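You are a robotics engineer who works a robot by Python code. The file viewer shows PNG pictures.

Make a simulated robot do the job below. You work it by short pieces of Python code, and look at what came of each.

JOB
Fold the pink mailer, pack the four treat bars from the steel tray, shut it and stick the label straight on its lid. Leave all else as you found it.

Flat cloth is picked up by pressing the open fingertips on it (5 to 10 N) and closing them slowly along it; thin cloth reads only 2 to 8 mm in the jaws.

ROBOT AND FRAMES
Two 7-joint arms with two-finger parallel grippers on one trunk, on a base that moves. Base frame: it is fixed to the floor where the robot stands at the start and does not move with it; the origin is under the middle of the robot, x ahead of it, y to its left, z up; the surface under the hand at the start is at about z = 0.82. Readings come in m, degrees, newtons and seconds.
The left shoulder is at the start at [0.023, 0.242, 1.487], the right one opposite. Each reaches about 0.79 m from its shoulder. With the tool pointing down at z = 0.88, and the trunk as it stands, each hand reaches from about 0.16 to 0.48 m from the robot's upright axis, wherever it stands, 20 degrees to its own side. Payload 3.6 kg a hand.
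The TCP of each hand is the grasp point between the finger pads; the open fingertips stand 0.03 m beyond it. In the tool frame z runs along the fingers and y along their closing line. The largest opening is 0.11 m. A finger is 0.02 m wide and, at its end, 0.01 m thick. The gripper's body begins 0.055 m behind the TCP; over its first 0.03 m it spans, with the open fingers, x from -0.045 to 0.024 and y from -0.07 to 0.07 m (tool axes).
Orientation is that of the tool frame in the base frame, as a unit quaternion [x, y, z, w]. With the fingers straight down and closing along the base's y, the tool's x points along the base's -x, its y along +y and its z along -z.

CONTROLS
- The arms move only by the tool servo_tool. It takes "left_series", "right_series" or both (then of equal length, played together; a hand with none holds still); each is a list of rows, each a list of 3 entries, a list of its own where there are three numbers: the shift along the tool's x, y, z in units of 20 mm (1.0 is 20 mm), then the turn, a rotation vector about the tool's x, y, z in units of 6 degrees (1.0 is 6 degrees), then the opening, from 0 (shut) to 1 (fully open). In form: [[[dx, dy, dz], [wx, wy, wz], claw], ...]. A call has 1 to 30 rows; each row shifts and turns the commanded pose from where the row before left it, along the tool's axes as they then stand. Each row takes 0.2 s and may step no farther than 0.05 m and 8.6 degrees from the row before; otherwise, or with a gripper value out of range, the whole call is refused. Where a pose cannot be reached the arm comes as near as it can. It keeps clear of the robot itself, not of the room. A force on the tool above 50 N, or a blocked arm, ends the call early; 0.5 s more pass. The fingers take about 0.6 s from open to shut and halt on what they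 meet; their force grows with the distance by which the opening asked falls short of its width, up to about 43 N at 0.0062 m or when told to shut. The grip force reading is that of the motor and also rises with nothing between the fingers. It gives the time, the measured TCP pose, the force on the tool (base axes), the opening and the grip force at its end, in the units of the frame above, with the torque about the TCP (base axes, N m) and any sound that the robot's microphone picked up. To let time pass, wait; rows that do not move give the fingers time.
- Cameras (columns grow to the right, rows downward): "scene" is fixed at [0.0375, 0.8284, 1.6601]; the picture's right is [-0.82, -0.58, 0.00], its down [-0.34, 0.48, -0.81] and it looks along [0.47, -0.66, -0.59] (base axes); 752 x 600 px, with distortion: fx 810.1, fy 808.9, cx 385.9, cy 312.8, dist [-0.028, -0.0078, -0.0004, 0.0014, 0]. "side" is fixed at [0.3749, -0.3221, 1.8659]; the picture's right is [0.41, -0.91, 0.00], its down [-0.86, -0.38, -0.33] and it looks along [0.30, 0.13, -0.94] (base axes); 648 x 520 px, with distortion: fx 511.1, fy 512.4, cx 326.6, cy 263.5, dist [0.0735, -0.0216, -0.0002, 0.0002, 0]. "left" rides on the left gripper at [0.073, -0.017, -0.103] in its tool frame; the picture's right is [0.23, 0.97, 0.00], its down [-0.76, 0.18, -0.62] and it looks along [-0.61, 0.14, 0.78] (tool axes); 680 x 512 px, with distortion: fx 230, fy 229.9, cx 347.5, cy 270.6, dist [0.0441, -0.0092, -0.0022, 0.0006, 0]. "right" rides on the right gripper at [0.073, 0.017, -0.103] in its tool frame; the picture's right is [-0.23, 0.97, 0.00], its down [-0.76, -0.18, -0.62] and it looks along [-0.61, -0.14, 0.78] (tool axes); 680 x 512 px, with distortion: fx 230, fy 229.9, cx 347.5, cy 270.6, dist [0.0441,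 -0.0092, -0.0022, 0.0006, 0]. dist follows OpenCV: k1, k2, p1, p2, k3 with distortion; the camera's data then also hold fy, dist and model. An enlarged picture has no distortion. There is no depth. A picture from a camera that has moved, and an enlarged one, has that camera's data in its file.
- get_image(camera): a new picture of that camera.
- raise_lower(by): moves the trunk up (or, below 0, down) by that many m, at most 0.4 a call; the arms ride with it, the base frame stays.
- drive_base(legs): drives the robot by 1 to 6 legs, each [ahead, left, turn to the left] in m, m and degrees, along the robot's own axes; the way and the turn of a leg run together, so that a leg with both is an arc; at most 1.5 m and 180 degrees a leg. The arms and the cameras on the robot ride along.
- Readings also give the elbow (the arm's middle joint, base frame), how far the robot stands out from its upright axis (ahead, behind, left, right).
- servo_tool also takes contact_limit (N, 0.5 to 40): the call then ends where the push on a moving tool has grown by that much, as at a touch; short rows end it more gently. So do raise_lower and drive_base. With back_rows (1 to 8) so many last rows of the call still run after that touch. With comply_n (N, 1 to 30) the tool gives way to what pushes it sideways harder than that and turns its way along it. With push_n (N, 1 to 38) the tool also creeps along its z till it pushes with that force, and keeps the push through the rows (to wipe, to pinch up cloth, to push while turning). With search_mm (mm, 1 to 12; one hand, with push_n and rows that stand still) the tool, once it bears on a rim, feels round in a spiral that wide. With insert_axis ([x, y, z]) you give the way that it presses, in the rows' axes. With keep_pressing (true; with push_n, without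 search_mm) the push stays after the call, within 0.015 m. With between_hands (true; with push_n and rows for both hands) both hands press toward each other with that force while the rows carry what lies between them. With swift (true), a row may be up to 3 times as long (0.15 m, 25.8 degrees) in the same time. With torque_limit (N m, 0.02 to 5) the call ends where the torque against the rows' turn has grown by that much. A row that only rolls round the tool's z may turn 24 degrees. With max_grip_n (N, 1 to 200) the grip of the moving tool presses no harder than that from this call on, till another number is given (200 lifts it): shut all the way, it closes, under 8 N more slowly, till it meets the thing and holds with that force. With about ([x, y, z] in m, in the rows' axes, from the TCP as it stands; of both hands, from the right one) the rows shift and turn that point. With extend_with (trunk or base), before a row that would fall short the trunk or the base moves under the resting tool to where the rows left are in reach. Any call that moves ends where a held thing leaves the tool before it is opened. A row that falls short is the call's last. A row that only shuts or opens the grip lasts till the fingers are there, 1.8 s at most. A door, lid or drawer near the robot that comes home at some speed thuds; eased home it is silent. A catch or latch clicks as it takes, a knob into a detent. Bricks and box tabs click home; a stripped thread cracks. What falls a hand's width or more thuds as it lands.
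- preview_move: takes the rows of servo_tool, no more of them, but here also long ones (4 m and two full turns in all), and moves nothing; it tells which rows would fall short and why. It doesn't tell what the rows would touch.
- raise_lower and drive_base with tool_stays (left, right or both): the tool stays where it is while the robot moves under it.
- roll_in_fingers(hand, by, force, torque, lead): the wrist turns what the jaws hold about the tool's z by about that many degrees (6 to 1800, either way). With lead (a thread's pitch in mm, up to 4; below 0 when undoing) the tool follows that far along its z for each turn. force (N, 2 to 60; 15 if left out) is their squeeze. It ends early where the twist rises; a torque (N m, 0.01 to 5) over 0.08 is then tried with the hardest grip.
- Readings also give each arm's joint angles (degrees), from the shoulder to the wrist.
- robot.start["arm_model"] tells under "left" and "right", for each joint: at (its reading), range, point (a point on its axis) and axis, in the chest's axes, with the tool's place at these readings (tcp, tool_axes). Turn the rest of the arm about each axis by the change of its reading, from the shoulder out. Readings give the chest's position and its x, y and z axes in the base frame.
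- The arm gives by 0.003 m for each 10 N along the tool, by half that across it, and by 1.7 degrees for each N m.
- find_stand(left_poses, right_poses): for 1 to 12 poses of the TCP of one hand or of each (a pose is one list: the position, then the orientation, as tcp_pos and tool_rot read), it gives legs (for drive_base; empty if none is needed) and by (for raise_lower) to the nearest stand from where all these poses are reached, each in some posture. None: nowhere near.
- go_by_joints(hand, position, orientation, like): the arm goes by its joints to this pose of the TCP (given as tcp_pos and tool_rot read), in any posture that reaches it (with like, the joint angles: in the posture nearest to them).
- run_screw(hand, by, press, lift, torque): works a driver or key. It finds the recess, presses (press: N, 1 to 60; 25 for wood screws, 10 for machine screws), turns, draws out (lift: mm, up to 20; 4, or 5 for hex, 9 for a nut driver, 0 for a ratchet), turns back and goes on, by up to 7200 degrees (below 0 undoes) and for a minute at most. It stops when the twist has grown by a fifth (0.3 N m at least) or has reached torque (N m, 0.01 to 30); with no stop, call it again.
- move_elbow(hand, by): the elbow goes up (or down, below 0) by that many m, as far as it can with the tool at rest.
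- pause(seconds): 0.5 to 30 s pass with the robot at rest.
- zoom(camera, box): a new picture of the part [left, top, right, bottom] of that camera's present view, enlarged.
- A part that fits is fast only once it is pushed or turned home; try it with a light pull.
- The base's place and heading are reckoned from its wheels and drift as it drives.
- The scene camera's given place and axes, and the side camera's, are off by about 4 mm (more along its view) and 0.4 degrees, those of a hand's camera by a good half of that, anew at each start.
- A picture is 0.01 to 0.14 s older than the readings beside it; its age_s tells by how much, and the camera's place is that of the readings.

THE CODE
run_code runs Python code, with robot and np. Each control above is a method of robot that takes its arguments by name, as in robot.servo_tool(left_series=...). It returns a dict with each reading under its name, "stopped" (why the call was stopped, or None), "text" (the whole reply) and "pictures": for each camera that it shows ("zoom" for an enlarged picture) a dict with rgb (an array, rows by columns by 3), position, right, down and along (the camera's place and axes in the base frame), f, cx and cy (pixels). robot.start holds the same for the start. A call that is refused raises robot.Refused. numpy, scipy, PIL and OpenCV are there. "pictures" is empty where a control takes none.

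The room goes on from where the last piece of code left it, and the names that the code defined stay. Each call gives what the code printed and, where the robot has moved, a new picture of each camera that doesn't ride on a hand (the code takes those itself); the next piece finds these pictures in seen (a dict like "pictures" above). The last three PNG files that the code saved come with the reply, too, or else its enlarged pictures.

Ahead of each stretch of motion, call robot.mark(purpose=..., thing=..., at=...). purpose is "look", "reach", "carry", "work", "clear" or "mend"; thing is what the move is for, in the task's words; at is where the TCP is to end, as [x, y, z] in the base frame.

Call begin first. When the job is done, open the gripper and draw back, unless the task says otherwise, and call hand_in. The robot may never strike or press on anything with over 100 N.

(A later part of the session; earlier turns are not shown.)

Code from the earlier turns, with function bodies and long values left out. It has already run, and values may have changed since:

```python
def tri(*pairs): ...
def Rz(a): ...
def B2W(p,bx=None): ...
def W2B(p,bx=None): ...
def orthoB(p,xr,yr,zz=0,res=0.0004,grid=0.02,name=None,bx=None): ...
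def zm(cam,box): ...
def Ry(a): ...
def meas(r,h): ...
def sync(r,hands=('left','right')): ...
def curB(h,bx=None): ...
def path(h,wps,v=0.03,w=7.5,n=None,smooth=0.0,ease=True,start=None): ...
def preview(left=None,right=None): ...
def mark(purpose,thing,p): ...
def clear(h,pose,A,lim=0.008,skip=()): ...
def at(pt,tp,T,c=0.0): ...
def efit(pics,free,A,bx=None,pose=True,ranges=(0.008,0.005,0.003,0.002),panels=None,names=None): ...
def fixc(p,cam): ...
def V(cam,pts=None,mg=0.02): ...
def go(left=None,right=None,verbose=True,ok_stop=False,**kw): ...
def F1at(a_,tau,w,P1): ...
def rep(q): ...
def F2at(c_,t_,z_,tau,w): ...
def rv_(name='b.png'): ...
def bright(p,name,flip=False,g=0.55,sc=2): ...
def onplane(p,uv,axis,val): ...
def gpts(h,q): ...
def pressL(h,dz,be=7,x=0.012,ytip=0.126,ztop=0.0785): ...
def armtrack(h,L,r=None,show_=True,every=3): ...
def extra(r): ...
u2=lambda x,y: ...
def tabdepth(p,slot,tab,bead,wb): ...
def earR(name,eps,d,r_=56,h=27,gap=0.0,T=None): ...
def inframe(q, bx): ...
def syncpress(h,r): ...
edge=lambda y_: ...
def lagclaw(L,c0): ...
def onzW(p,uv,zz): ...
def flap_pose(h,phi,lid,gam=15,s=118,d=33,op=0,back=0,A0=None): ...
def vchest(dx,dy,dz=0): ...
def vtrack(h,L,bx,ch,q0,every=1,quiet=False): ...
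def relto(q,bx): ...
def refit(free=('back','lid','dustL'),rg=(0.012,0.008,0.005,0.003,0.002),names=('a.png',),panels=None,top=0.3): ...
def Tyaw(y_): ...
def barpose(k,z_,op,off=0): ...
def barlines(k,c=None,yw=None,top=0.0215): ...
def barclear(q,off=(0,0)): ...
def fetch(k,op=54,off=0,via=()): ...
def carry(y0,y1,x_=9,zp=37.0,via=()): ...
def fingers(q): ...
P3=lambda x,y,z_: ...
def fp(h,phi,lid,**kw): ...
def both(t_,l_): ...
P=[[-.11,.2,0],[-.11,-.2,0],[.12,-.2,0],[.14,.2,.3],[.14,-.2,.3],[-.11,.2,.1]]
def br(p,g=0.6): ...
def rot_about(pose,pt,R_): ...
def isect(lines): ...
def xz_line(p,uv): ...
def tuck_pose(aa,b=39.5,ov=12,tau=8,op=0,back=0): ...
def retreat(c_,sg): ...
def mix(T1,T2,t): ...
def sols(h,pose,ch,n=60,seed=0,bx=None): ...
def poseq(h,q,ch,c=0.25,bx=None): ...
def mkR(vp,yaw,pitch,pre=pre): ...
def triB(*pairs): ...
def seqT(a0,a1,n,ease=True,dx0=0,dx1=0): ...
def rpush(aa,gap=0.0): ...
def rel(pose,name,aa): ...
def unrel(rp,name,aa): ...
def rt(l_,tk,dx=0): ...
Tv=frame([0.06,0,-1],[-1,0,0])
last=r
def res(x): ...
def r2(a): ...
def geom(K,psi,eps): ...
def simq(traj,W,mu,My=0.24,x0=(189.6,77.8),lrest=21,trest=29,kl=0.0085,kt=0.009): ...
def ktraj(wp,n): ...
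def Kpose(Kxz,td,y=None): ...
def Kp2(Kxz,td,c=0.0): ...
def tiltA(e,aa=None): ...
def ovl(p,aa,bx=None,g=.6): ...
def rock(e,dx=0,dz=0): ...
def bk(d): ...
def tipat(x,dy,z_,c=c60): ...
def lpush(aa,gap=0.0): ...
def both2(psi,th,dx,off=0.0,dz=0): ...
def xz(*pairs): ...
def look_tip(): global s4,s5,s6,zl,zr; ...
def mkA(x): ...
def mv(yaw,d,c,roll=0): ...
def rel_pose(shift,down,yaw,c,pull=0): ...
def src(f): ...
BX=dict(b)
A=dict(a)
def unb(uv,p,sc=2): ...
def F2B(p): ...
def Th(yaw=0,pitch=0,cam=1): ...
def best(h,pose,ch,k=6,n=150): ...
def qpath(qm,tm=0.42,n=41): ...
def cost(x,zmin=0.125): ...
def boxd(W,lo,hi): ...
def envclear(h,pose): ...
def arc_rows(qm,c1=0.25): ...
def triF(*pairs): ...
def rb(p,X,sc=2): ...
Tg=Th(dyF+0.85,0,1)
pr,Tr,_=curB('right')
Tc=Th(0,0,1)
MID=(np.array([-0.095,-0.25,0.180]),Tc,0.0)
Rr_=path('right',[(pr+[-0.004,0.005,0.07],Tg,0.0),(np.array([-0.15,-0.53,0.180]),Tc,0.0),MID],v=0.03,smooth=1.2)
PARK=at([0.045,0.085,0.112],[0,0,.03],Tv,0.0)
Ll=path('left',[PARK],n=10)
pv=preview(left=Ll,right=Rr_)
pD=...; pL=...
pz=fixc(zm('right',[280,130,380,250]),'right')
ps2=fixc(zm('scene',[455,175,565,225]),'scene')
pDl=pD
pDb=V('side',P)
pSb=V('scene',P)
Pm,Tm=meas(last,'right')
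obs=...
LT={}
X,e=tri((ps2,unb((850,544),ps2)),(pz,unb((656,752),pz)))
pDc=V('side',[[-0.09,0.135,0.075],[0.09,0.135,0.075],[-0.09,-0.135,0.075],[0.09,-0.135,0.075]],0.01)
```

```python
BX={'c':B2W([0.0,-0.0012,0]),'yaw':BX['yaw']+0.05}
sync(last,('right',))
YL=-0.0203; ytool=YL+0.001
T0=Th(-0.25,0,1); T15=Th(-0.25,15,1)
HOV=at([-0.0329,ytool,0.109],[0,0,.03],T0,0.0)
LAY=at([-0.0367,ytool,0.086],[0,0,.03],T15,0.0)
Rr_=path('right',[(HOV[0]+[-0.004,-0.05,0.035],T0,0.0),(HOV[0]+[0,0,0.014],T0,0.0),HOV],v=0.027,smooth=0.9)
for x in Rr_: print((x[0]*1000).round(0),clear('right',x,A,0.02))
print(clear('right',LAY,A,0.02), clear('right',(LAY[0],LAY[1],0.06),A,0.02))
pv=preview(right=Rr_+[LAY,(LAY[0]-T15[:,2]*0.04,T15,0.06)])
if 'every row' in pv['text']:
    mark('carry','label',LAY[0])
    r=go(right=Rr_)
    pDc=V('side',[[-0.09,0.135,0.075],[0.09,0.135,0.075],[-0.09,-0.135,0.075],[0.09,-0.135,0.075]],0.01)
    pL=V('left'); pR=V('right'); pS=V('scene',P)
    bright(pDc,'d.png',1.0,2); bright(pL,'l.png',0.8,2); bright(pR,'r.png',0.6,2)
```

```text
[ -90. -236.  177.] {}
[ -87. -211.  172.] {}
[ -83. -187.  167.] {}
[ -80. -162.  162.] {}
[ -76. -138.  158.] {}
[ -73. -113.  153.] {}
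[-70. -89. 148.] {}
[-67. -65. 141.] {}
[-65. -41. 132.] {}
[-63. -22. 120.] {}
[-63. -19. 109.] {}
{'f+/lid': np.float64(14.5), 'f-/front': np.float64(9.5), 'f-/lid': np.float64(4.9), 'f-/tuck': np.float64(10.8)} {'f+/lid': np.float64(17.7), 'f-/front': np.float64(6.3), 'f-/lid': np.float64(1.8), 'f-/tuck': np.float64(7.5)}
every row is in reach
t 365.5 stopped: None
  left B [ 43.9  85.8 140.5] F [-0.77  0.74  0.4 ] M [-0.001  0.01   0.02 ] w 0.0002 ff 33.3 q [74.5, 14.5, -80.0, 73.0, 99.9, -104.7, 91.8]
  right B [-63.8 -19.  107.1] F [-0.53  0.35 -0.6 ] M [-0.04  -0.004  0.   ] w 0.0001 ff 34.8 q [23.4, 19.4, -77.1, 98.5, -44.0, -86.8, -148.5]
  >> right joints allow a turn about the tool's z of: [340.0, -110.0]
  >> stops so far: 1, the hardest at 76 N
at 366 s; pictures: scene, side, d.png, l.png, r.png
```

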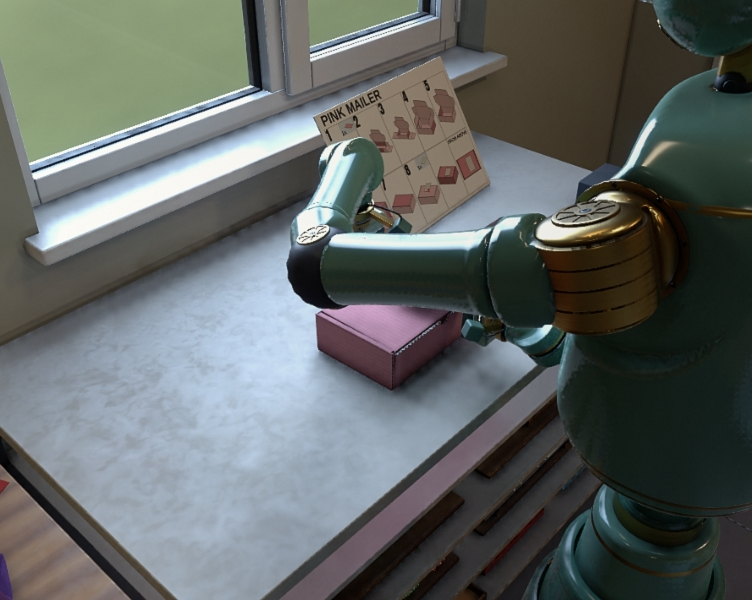

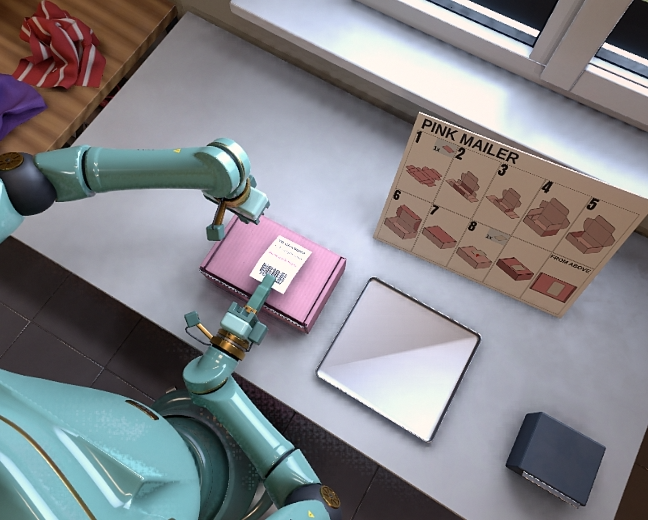

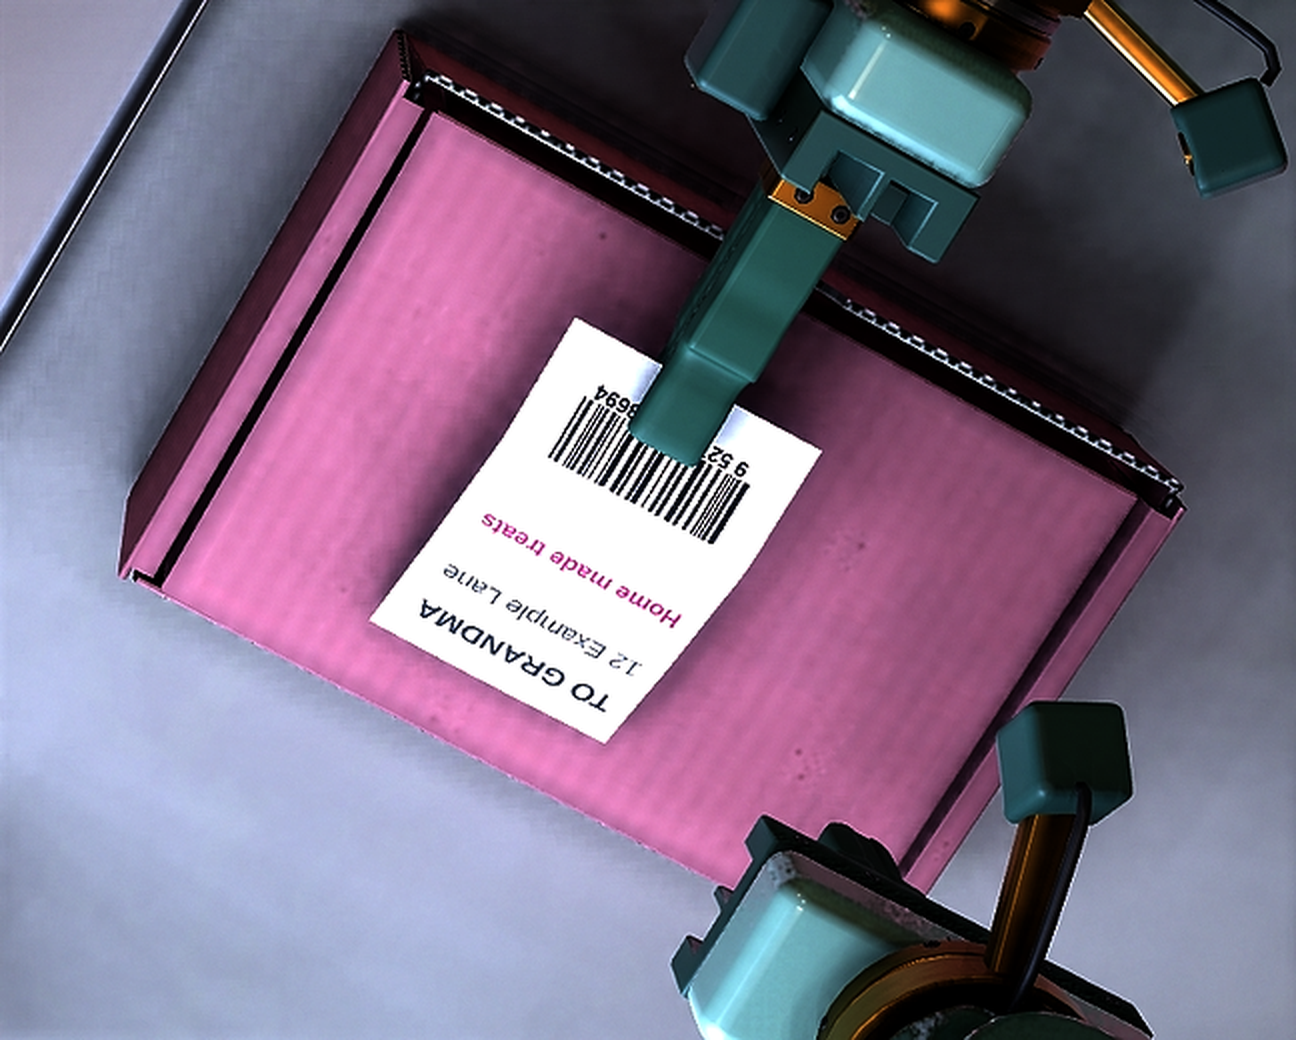

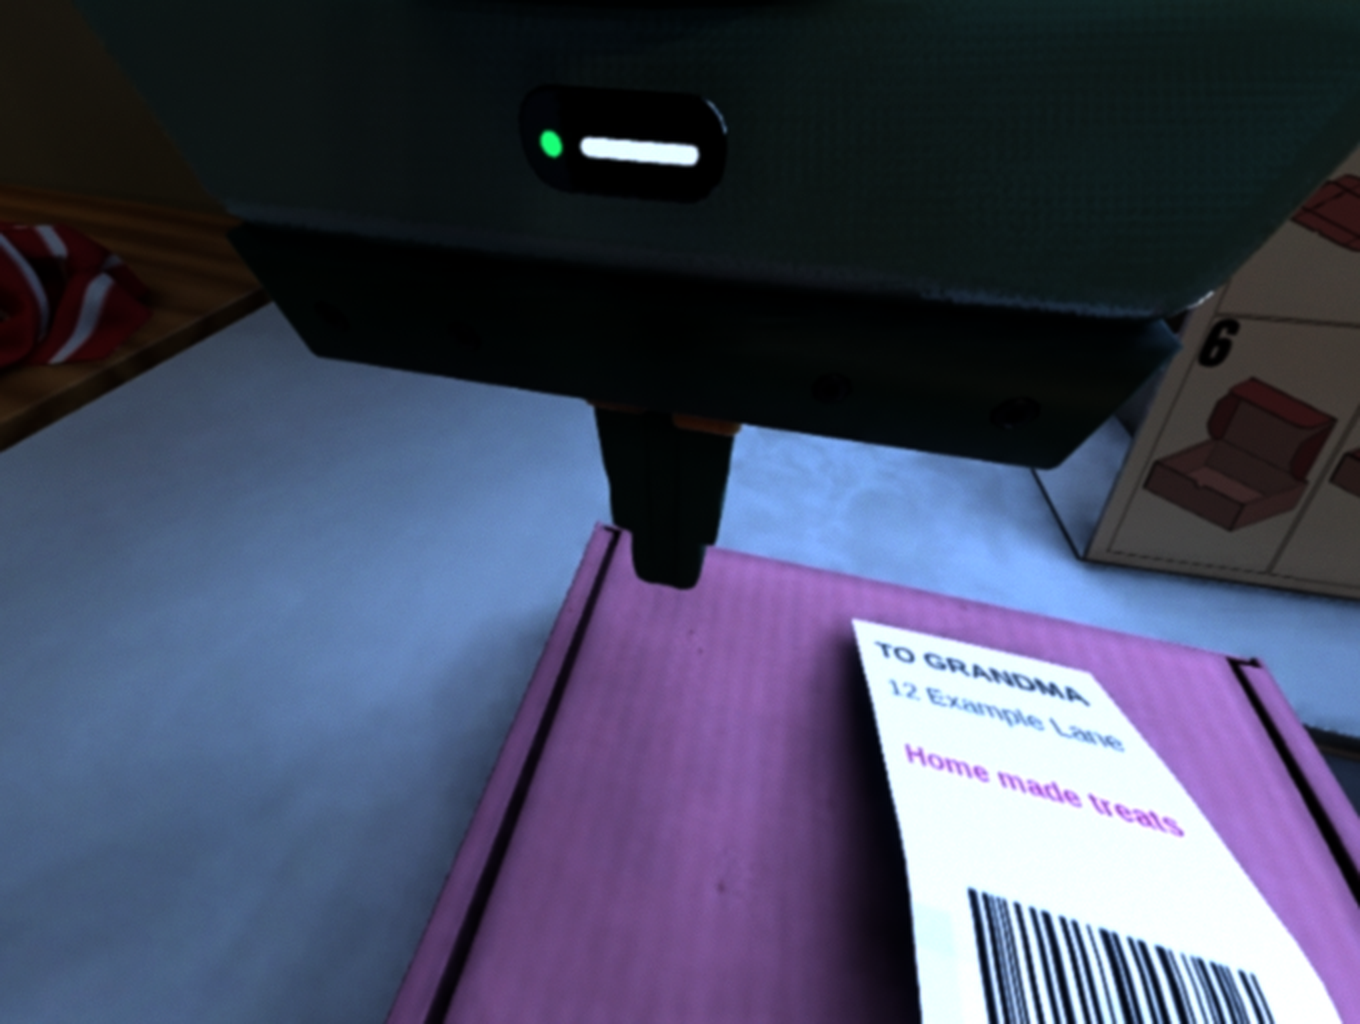

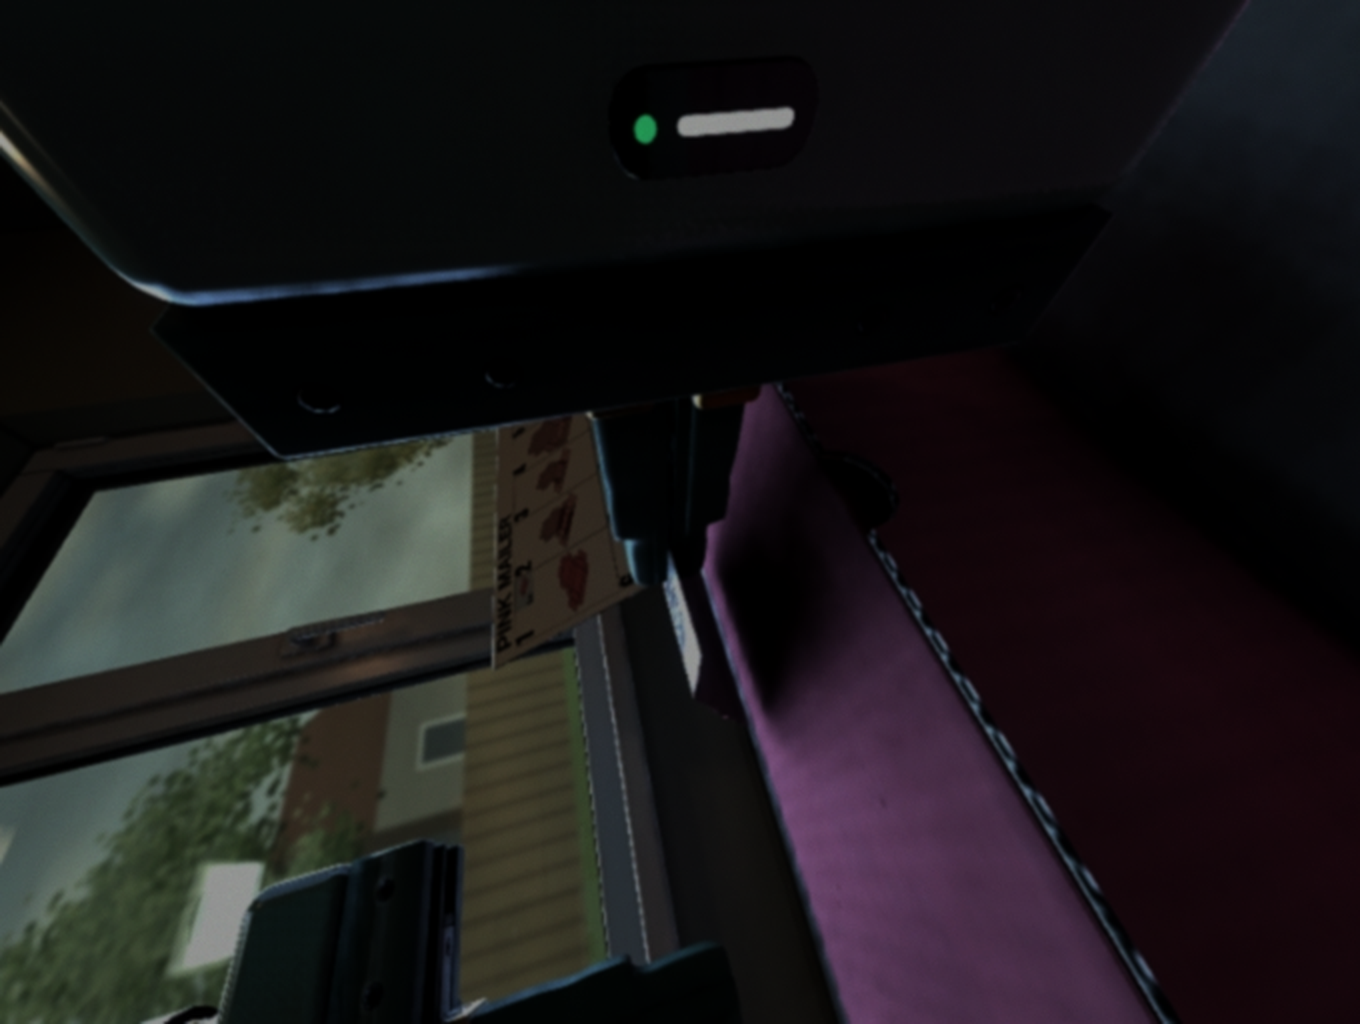

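```python
Pm,Tm=meas(last,'right'); print((Rz(BX['yaw']).T@Tm).round(4))
for k,us,ul in (('farL',(605,744),(851,619)),('farR',(369,621),(1092,673))):
    print(k,triB((pDc,unb(us,pDc)),(pL,unb(ul,pL))), 'pred',(W2B(Pm+Tm@LT[k])*1000).round(1))
for k,us in (('nearL',(822,451)),('nearR',(575,318)),('farL',(605,744)),('farR',(369,621))):
    zz=(Pm+Tm@LT[k])[2]; print(k,(W2B(onzW(pDc,unb(us,pDc),zz))*1000).round(1),(W2B(Pm+Tm@LT[k])*1000).round(1))
for k,us,zz in (('lidFL',(1137,496),0.0705),('lidFR',(438,112),0.0705),('lidBR',(163,597),0.0745)): print(k,(W2B(onzW(pDc,unb(us,pDc),BX['c'][2]+zz))*1000).round(1))
print('speck',triB((pDc,unb((861,546),pDc)),(pL,unb((722,887),pL))),triB((pDc,unb((799,752),pDc)),(pL,unb((700,650),pL))))
```

```text
[[ 0.001 -0.003  1.   ]
 [ 1.    -0.001 -0.001]
 [ 0.001  1.     0.003]]
farL (array([56.6, 18.4, 79.5]), array([0.2, 0.2])) pred [56.4 18.6 79.6]
farR (array([ 56.6, -57.9,  80.3]), array([0.1, 0.1])) pred [ 57.  -58.4  79. ]
nearL [-51.6  18.9 104.3] [-53.1  18.2 104.3]
nearR [-51.2 -57.2 103.4] [-52.7 -58.4 103.4]
farL [56.7 18.5 79.6] [56.4 18.6 79.6]
farR [ 56.9 -57.6  79. ] [ 57.  -58.4  79. ]
lidFL [-75.8 112.2  70.5]
lidFR [ -75.9 -111.4   70.5]
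lidBR [  79.9 -110.5   74.5]
speck (array([-26.5,  52.7,  71.7]), array([0., 0.])) (array([34.5, 70.1, 72. ]), array([0., 0.]))
at 366 s; pictures: none, as the robot has not moved
```

```python
sync(last,('left','right'))
T15=Th(-0.1,15,1); ytool=-0.0192
TOUCH=at([-0.0332,ytool,0.1005],[0,0,.03],Th(-0.1,0,1),0.0)
M1=at([-0.0345,ytool,0.0935],[0,0,.03],Th(-0.1,7.5,1),0.0)
LAY=at([-0.0367,ytool,0.0865],[0,0,.03],T15,0.0)
Rr_=path('right',[TOUCH,M1,LAY],v=0.005,w=3.2,smooth=0.4)
Tn=Ry(2.0)@Tv if abs((Ry(2.0)@Tv)[0,2])<abs(Tv[0,2]) else Ry(-2.0)@Tv; print(Tn.round(3))
CL=0.024/0.11
def lidz(x): return 0.0722+0.018*x
def dab(x,h,y=-0.020): return at([x,y,lidz(x)+h],[0,0,.03],Tn,CL)
Ll=path('left',[dab(0.041,0.038,0.01),dab(0.039,0.03),dab(0.039,0.008)],v=0.018,smooth=1.0)
print(len(Rr_),len(Ll))
for x in Ll: print((x[0]*1000).round(0),round(x[2]*110))
from scipy.spatial import cKDTree
print('hands apart',cKDTree(gpts('left',dab(0.039,0))).query(gpts('right',LAY))[0].min())
pv=preview(left=Ll,right=Rr_)
if 'every row' in pv['text']:
    mark('carry','label',LAY[0])
    r=go(left=Ll,right=Rr_)
    pDc=V('side',[[-0.09,0.135,0.075],[0.09,0.135,0.075],[-0.09,-0.135,0.075],[0.09,-0.135,0.075]],0.01)
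    pL=V('left'); pR=V('right')
    bright(pDc,'d.png',1.0,2); bright(pL,'l.png',0.8,2); bright(pR,'r.png',0.6,2)
```

```text
[[-1.     0.     0.025]
 [ 0.     1.     0.   ]
 [-0.025  0.    -1.   ]]
8 9
[ 44.  78. 141.] 3
[ 43.  62. 141.] 8
[ 42.  45. 141.] 13
[ 41.  29. 141.] 18
[ 40.  13. 140.] 23
[ 39.  -2. 137.] 24
[ 39. -14. 130.] 24
[ 38. -20. 119.] 24
[ 38. -20. 111.] 24
hands apart 0.04558634857160603
every row is in reach
t 367.9 stopped: None
  left B [ 39.3 -20.  113.4] F [-0.56 -0.45  0.2 ] M [ 0.021 -0.008  0.   ] w 0.0243 ff 0.1 q [73.5, -7.6, -80.9, 46.4, 96.5, -100.3, 85.9]
  right B [-67.5 -20.5  96.3] F [ 0.08  0.21 -0.1 ] M [ 0.013 -0.039  0.02 ] w 0.0001 ff 34.7 q [23.3, 20.1, -73.9, 105.6, -25.1, -87.3, -160.3]
  >> left joints allow a turn about the tool's z of: [250.0, -80.0]
  >> right joints allow a turn about the tool's z of: [180.0, -90.0]
  >> stops so far: 1, the hardest at 76 N
at 368 s; pictures: scene, side, d.png, l.png, r.png
```

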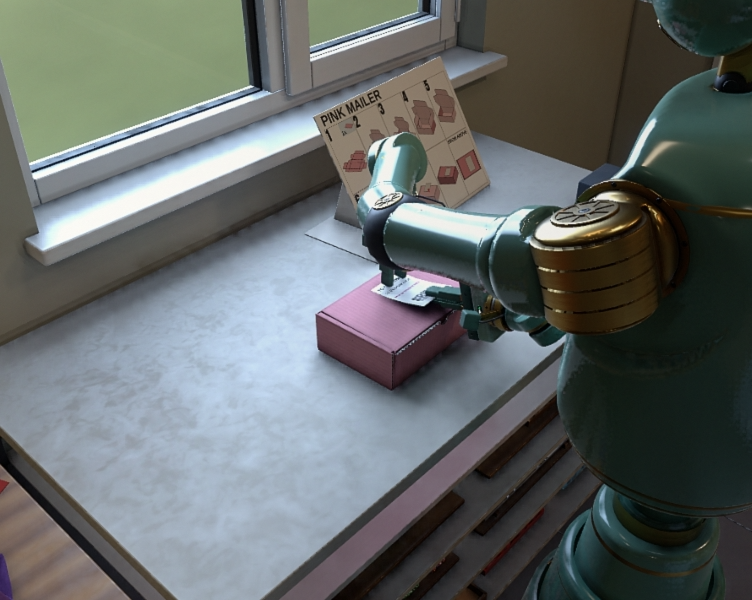

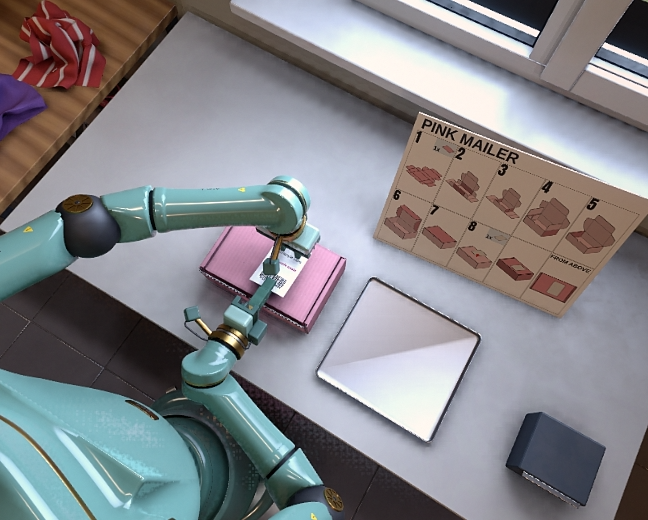

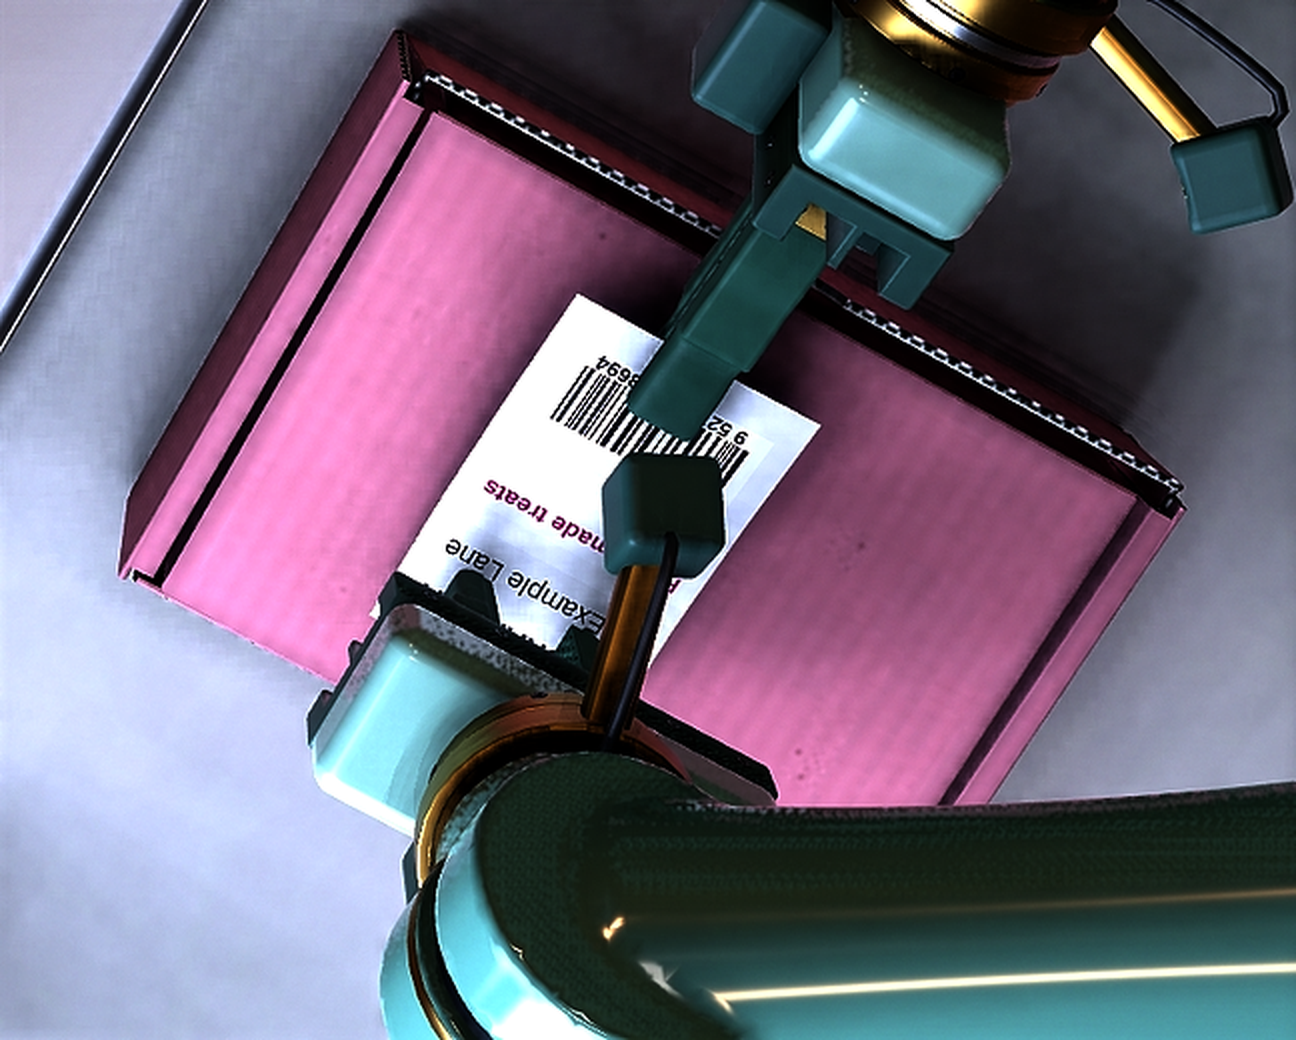

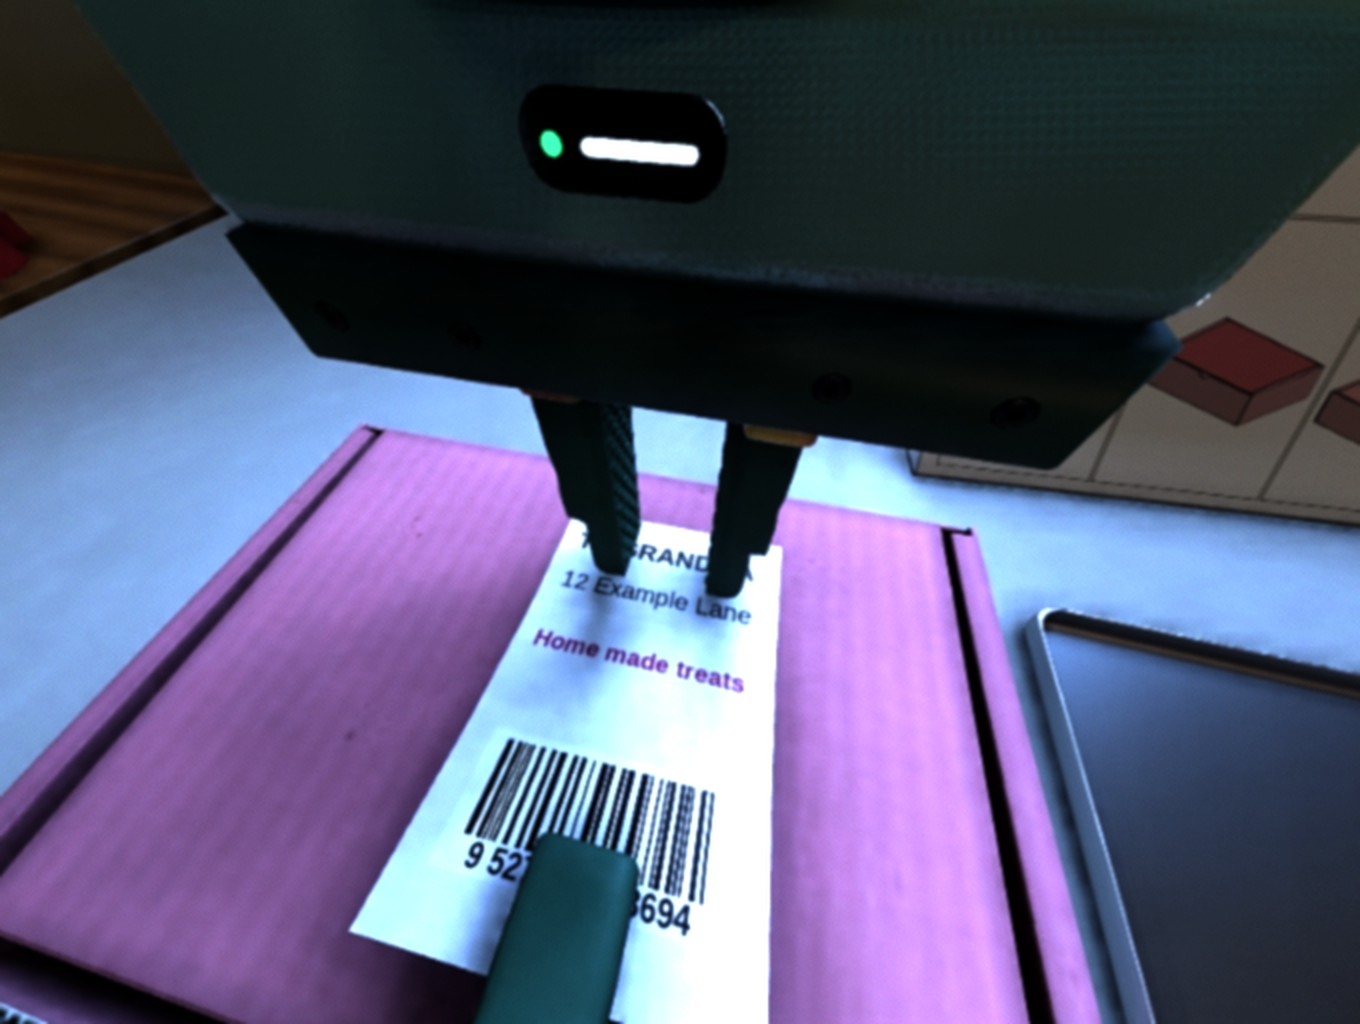

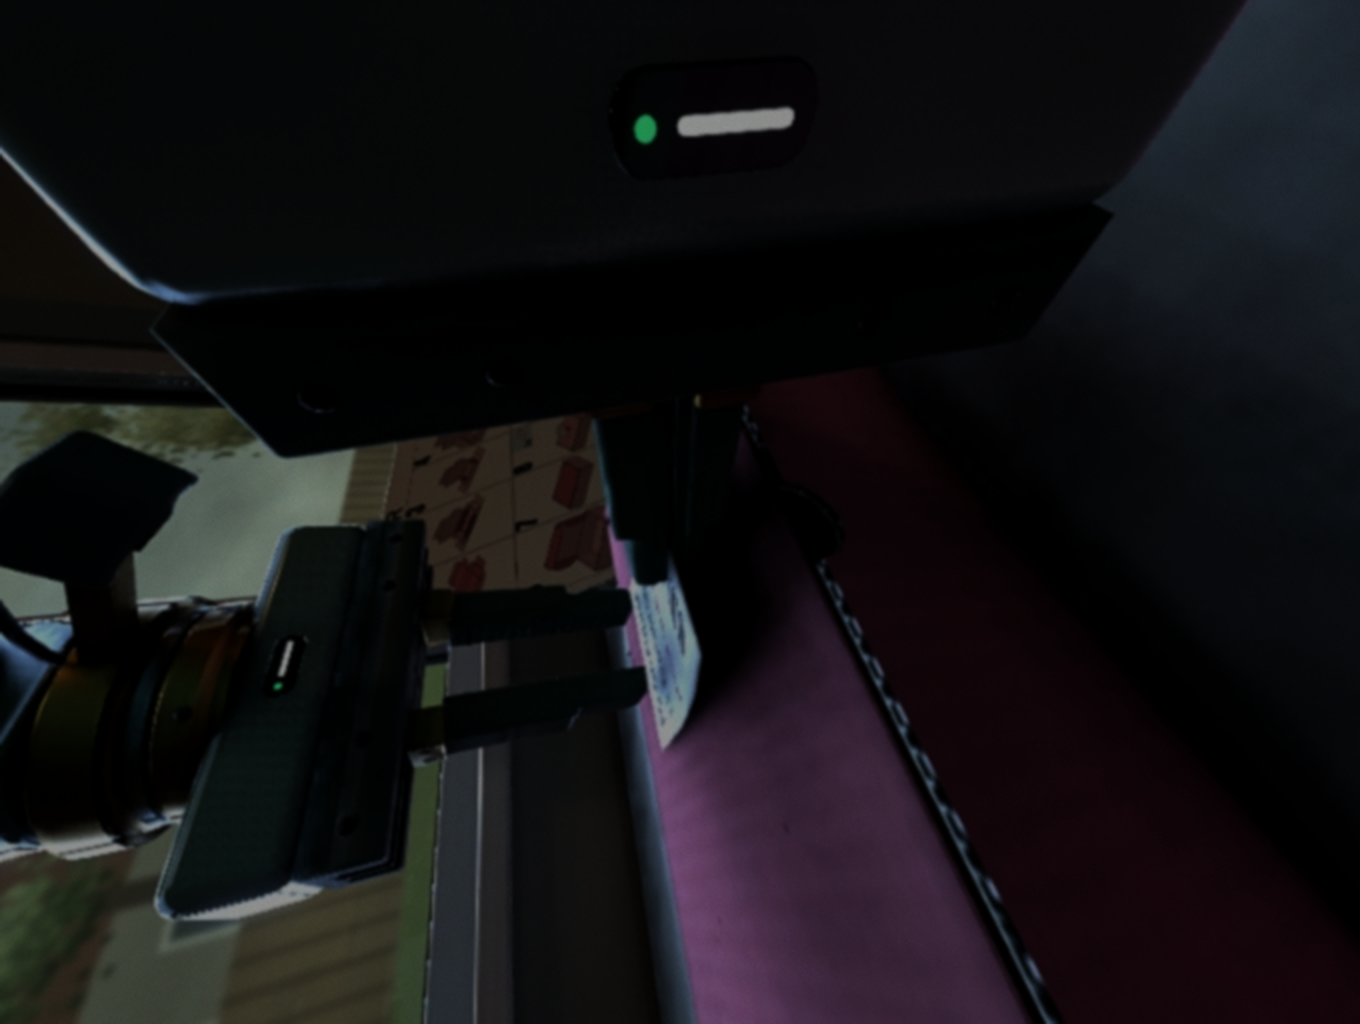

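```python
Pm,Tm=meas(last,'right'); Tb=Rz(BX['yaw']).T@Tm; print(Tb.round(4), 'yaw by x axis',np.degrees(np.arctan2(-Tb[0,0],Tb[1,0])))
print('nearL',triB((pDc,unb((821,425),pDc)),(pL,unb((349,931),pL))),(W2B(Pm+Tm@LT['nearL'])*1000).round(1),(W2B(Pm+Tm@LT['nearR'])*1000).round(1))
print('farL',triB((pR,unb((663,748),pR)),(pL,unb((569,518),pL))))
for k,ul in (('farL',(569,518)),('farR',(782,547))): print(k,(W2B(onzW(pL,unb(ul,pL),BX['c'][2]+0.074))*1000).round(1))
for k,us,zz in (('nearL',(821,425),0.094),('nearR',(578,294),0.0935),('farR',(369,615),0.074)): print(k,(W2B(onzW(pDc,unb(us,pDc),BX['c'][2]+zz))*1000).round(1))
print('tip',(W2B(Pm+Tm@[0,0,.03])*1000).round(1))
```

```text
[[-0.002  0.256  0.967]
 [ 1.     0.002  0.001]
 [-0.001  0.967 -0.256]] yaw by x axis 0.08333674338483879
nearL (array([-56.3,  16.5,  96.1]), array([0.7, 0.7])) [-58.   16.7  90.7] [-57.6 -59.9  89.9]
farL (array([50.6, 19.9, 73.8]), array([0.3, 0.3]))
farL [50.3 19.5 74. ]
farR [ 55.3 -57.5  74. ]
nearL [-55.6  17.8  94. ]
nearR [-55.2 -57.8  93.5]
farR [ 56.9 -57.5  74. ]
tip [-38.5 -20.4  88.6]
at 368 s; pictures: none, as the robot has not moved
```

```python
sync(last,('left',))
Ll=[dab(0.039,h/1000) for h in (7,4,2,0.5,-0.7,-1.7,-2.7,-3.7)]
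mark('work','label (press its far end on)',Ll[4][0])
r=go(left=Ll,contact_limit=7,ok_stop=True)
pL=V('left'); pR=V('right'); bright(pL,'l.png',0.8,2); bright(pR,'r.png',0.6,2)
```

```text
t 369.8 stopped: stopped in row 7 (left hand): the force on the tool changed by as much as was asked; the commanded pose now lies on the row's line, as far along as the tool got
  left B [ 38.3 -20.  103.5] F [0.58 0.25 1.1 ] M [ 0.022 -0.018  0.02 ] w 0.0238 ff 0.0 q [72.6, -7.5, -81.1, 46.4, 95.1, -98.7, 85.7]
  right B [-67.5 -20.5  96.1] F [ 0.01 -0.1   0.6 ] M [-0.05  -0.004  0.02 ] w 0.0001 ff 34.2 q [23.3, 20.1, -73.9, 105.5, -25.1, -87.3, -160.3]
  >> left joints allow a turn about the tool's z of: [250.0, -80.0]
  >> stops so far: 1, the hardest at 76 N
  >> stopped in row 7 (left hand): the force on the tool changed by as much as was asked; the commanded pose now lies on the row's line, as far along as the tool got
at 370 s; pictures: scene, side, l.png, r.png
```

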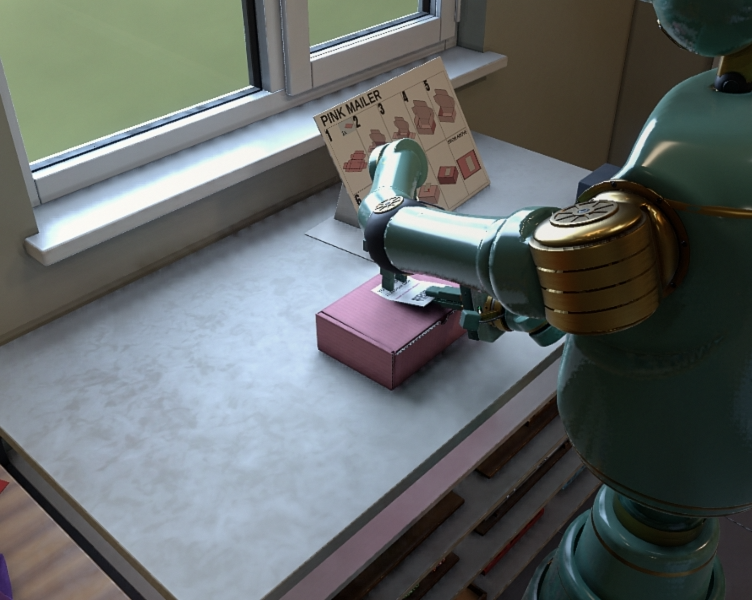

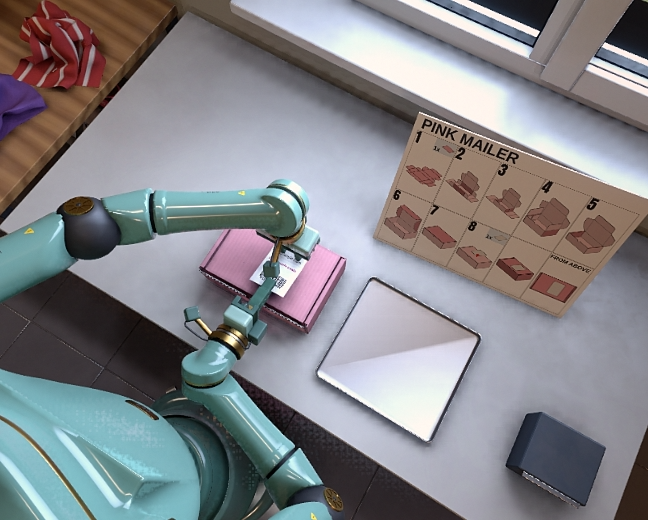

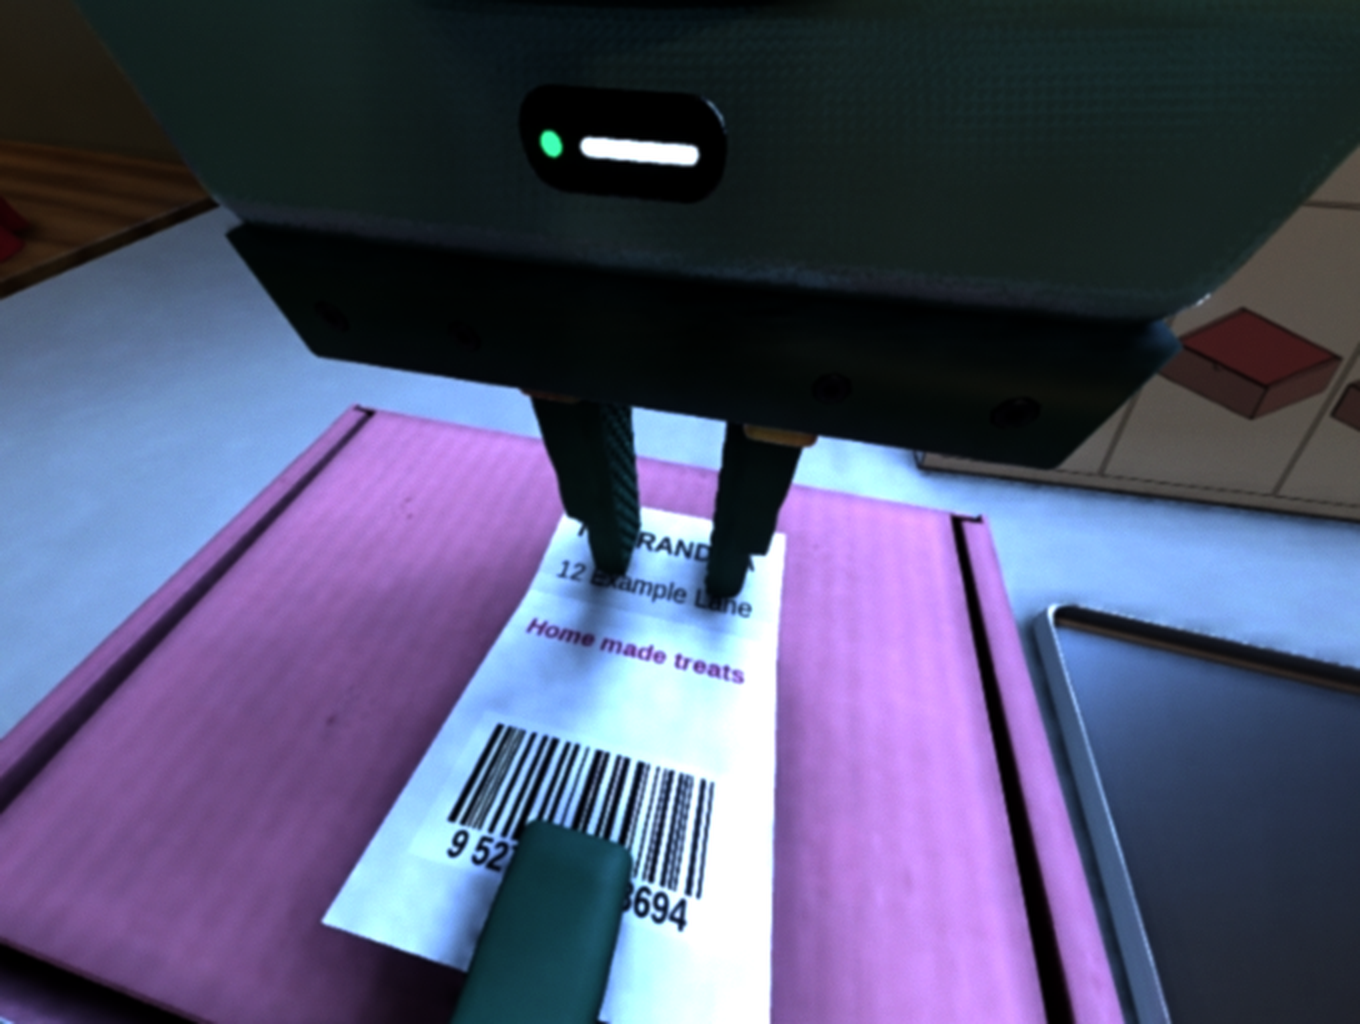

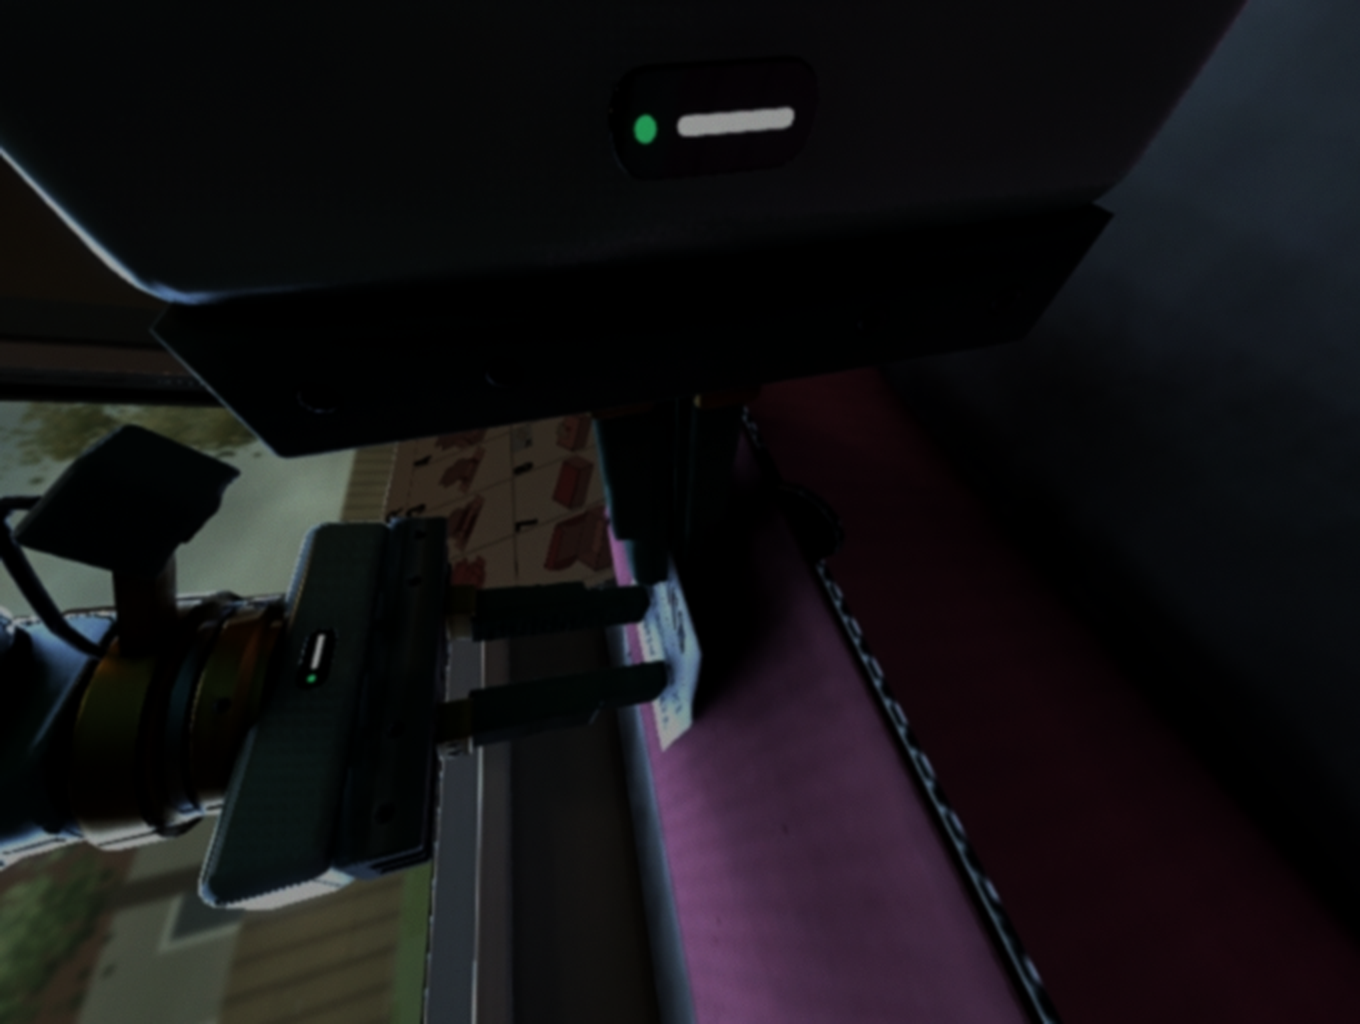

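```python
pl_,Tl_,_=curB('left'); sync(last,('right',)); pr,Tr,_=curB('right')
Ll=[(pl_+[0,0,-0.0013],Tl_,CL),(pl_+[0,0,-0.0024],Tl_,CL)]
CO=0.008/0.11
Rr_=[(pr,Tr,0.0),(pr,Tr,0.0),(pr,Tr,CO),(pr,Tr,CO)]+[(pr-Tr[:,2]*d/1000,Tr,CO) for d in (3,9,17,26,36,46,52)]
mark('clear','label (let go of its near end)',Rr_[-1][0])
r=go(left=Ll,right=Rr_)
pDc=V('side',[[-0.09,0.135,0.075],[0.09,0.135,0.075],[-0.09,-0.135,0.075],[0.09,-0.135,0.075]],0.01)
pL=V('left'); pR=V('right')
bright(pDc,'d.png',1.0,2); bright(pL,'l.png',0.8,2); bright(pR,'r.png',0.6,2)
```

```text
t 372.6 stopped: None
  left B [ 38.  -19.6 103.4] F [-0.88  0.93  6.5 ] M [0.088 0.028 0.   ] w 0.0243 ff 0.5 q [72.6, -7.6, -81.1, 46.2, 95.0, -98.7, 85.7]
  right B [-116.9  -19.8  108.3] F [ 0.07 -0.8  -0.3 ] M [-0.008 -0.021  0.   ] w 0.0081 ff 0.1 q [17.5, 21.8, -75.6, 113.8, -27.7, -93.2, -161.1]
  >> left joints allow a turn about the tool's z of: [250.0, -90.0]
  >> right joints allow a turn about the tool's z of: [200.0, -110.0]
  >> stops so far: 1, the hardest at 76 N
at 373 s; pictures: scene, side, d.png, l.png, r.png
```

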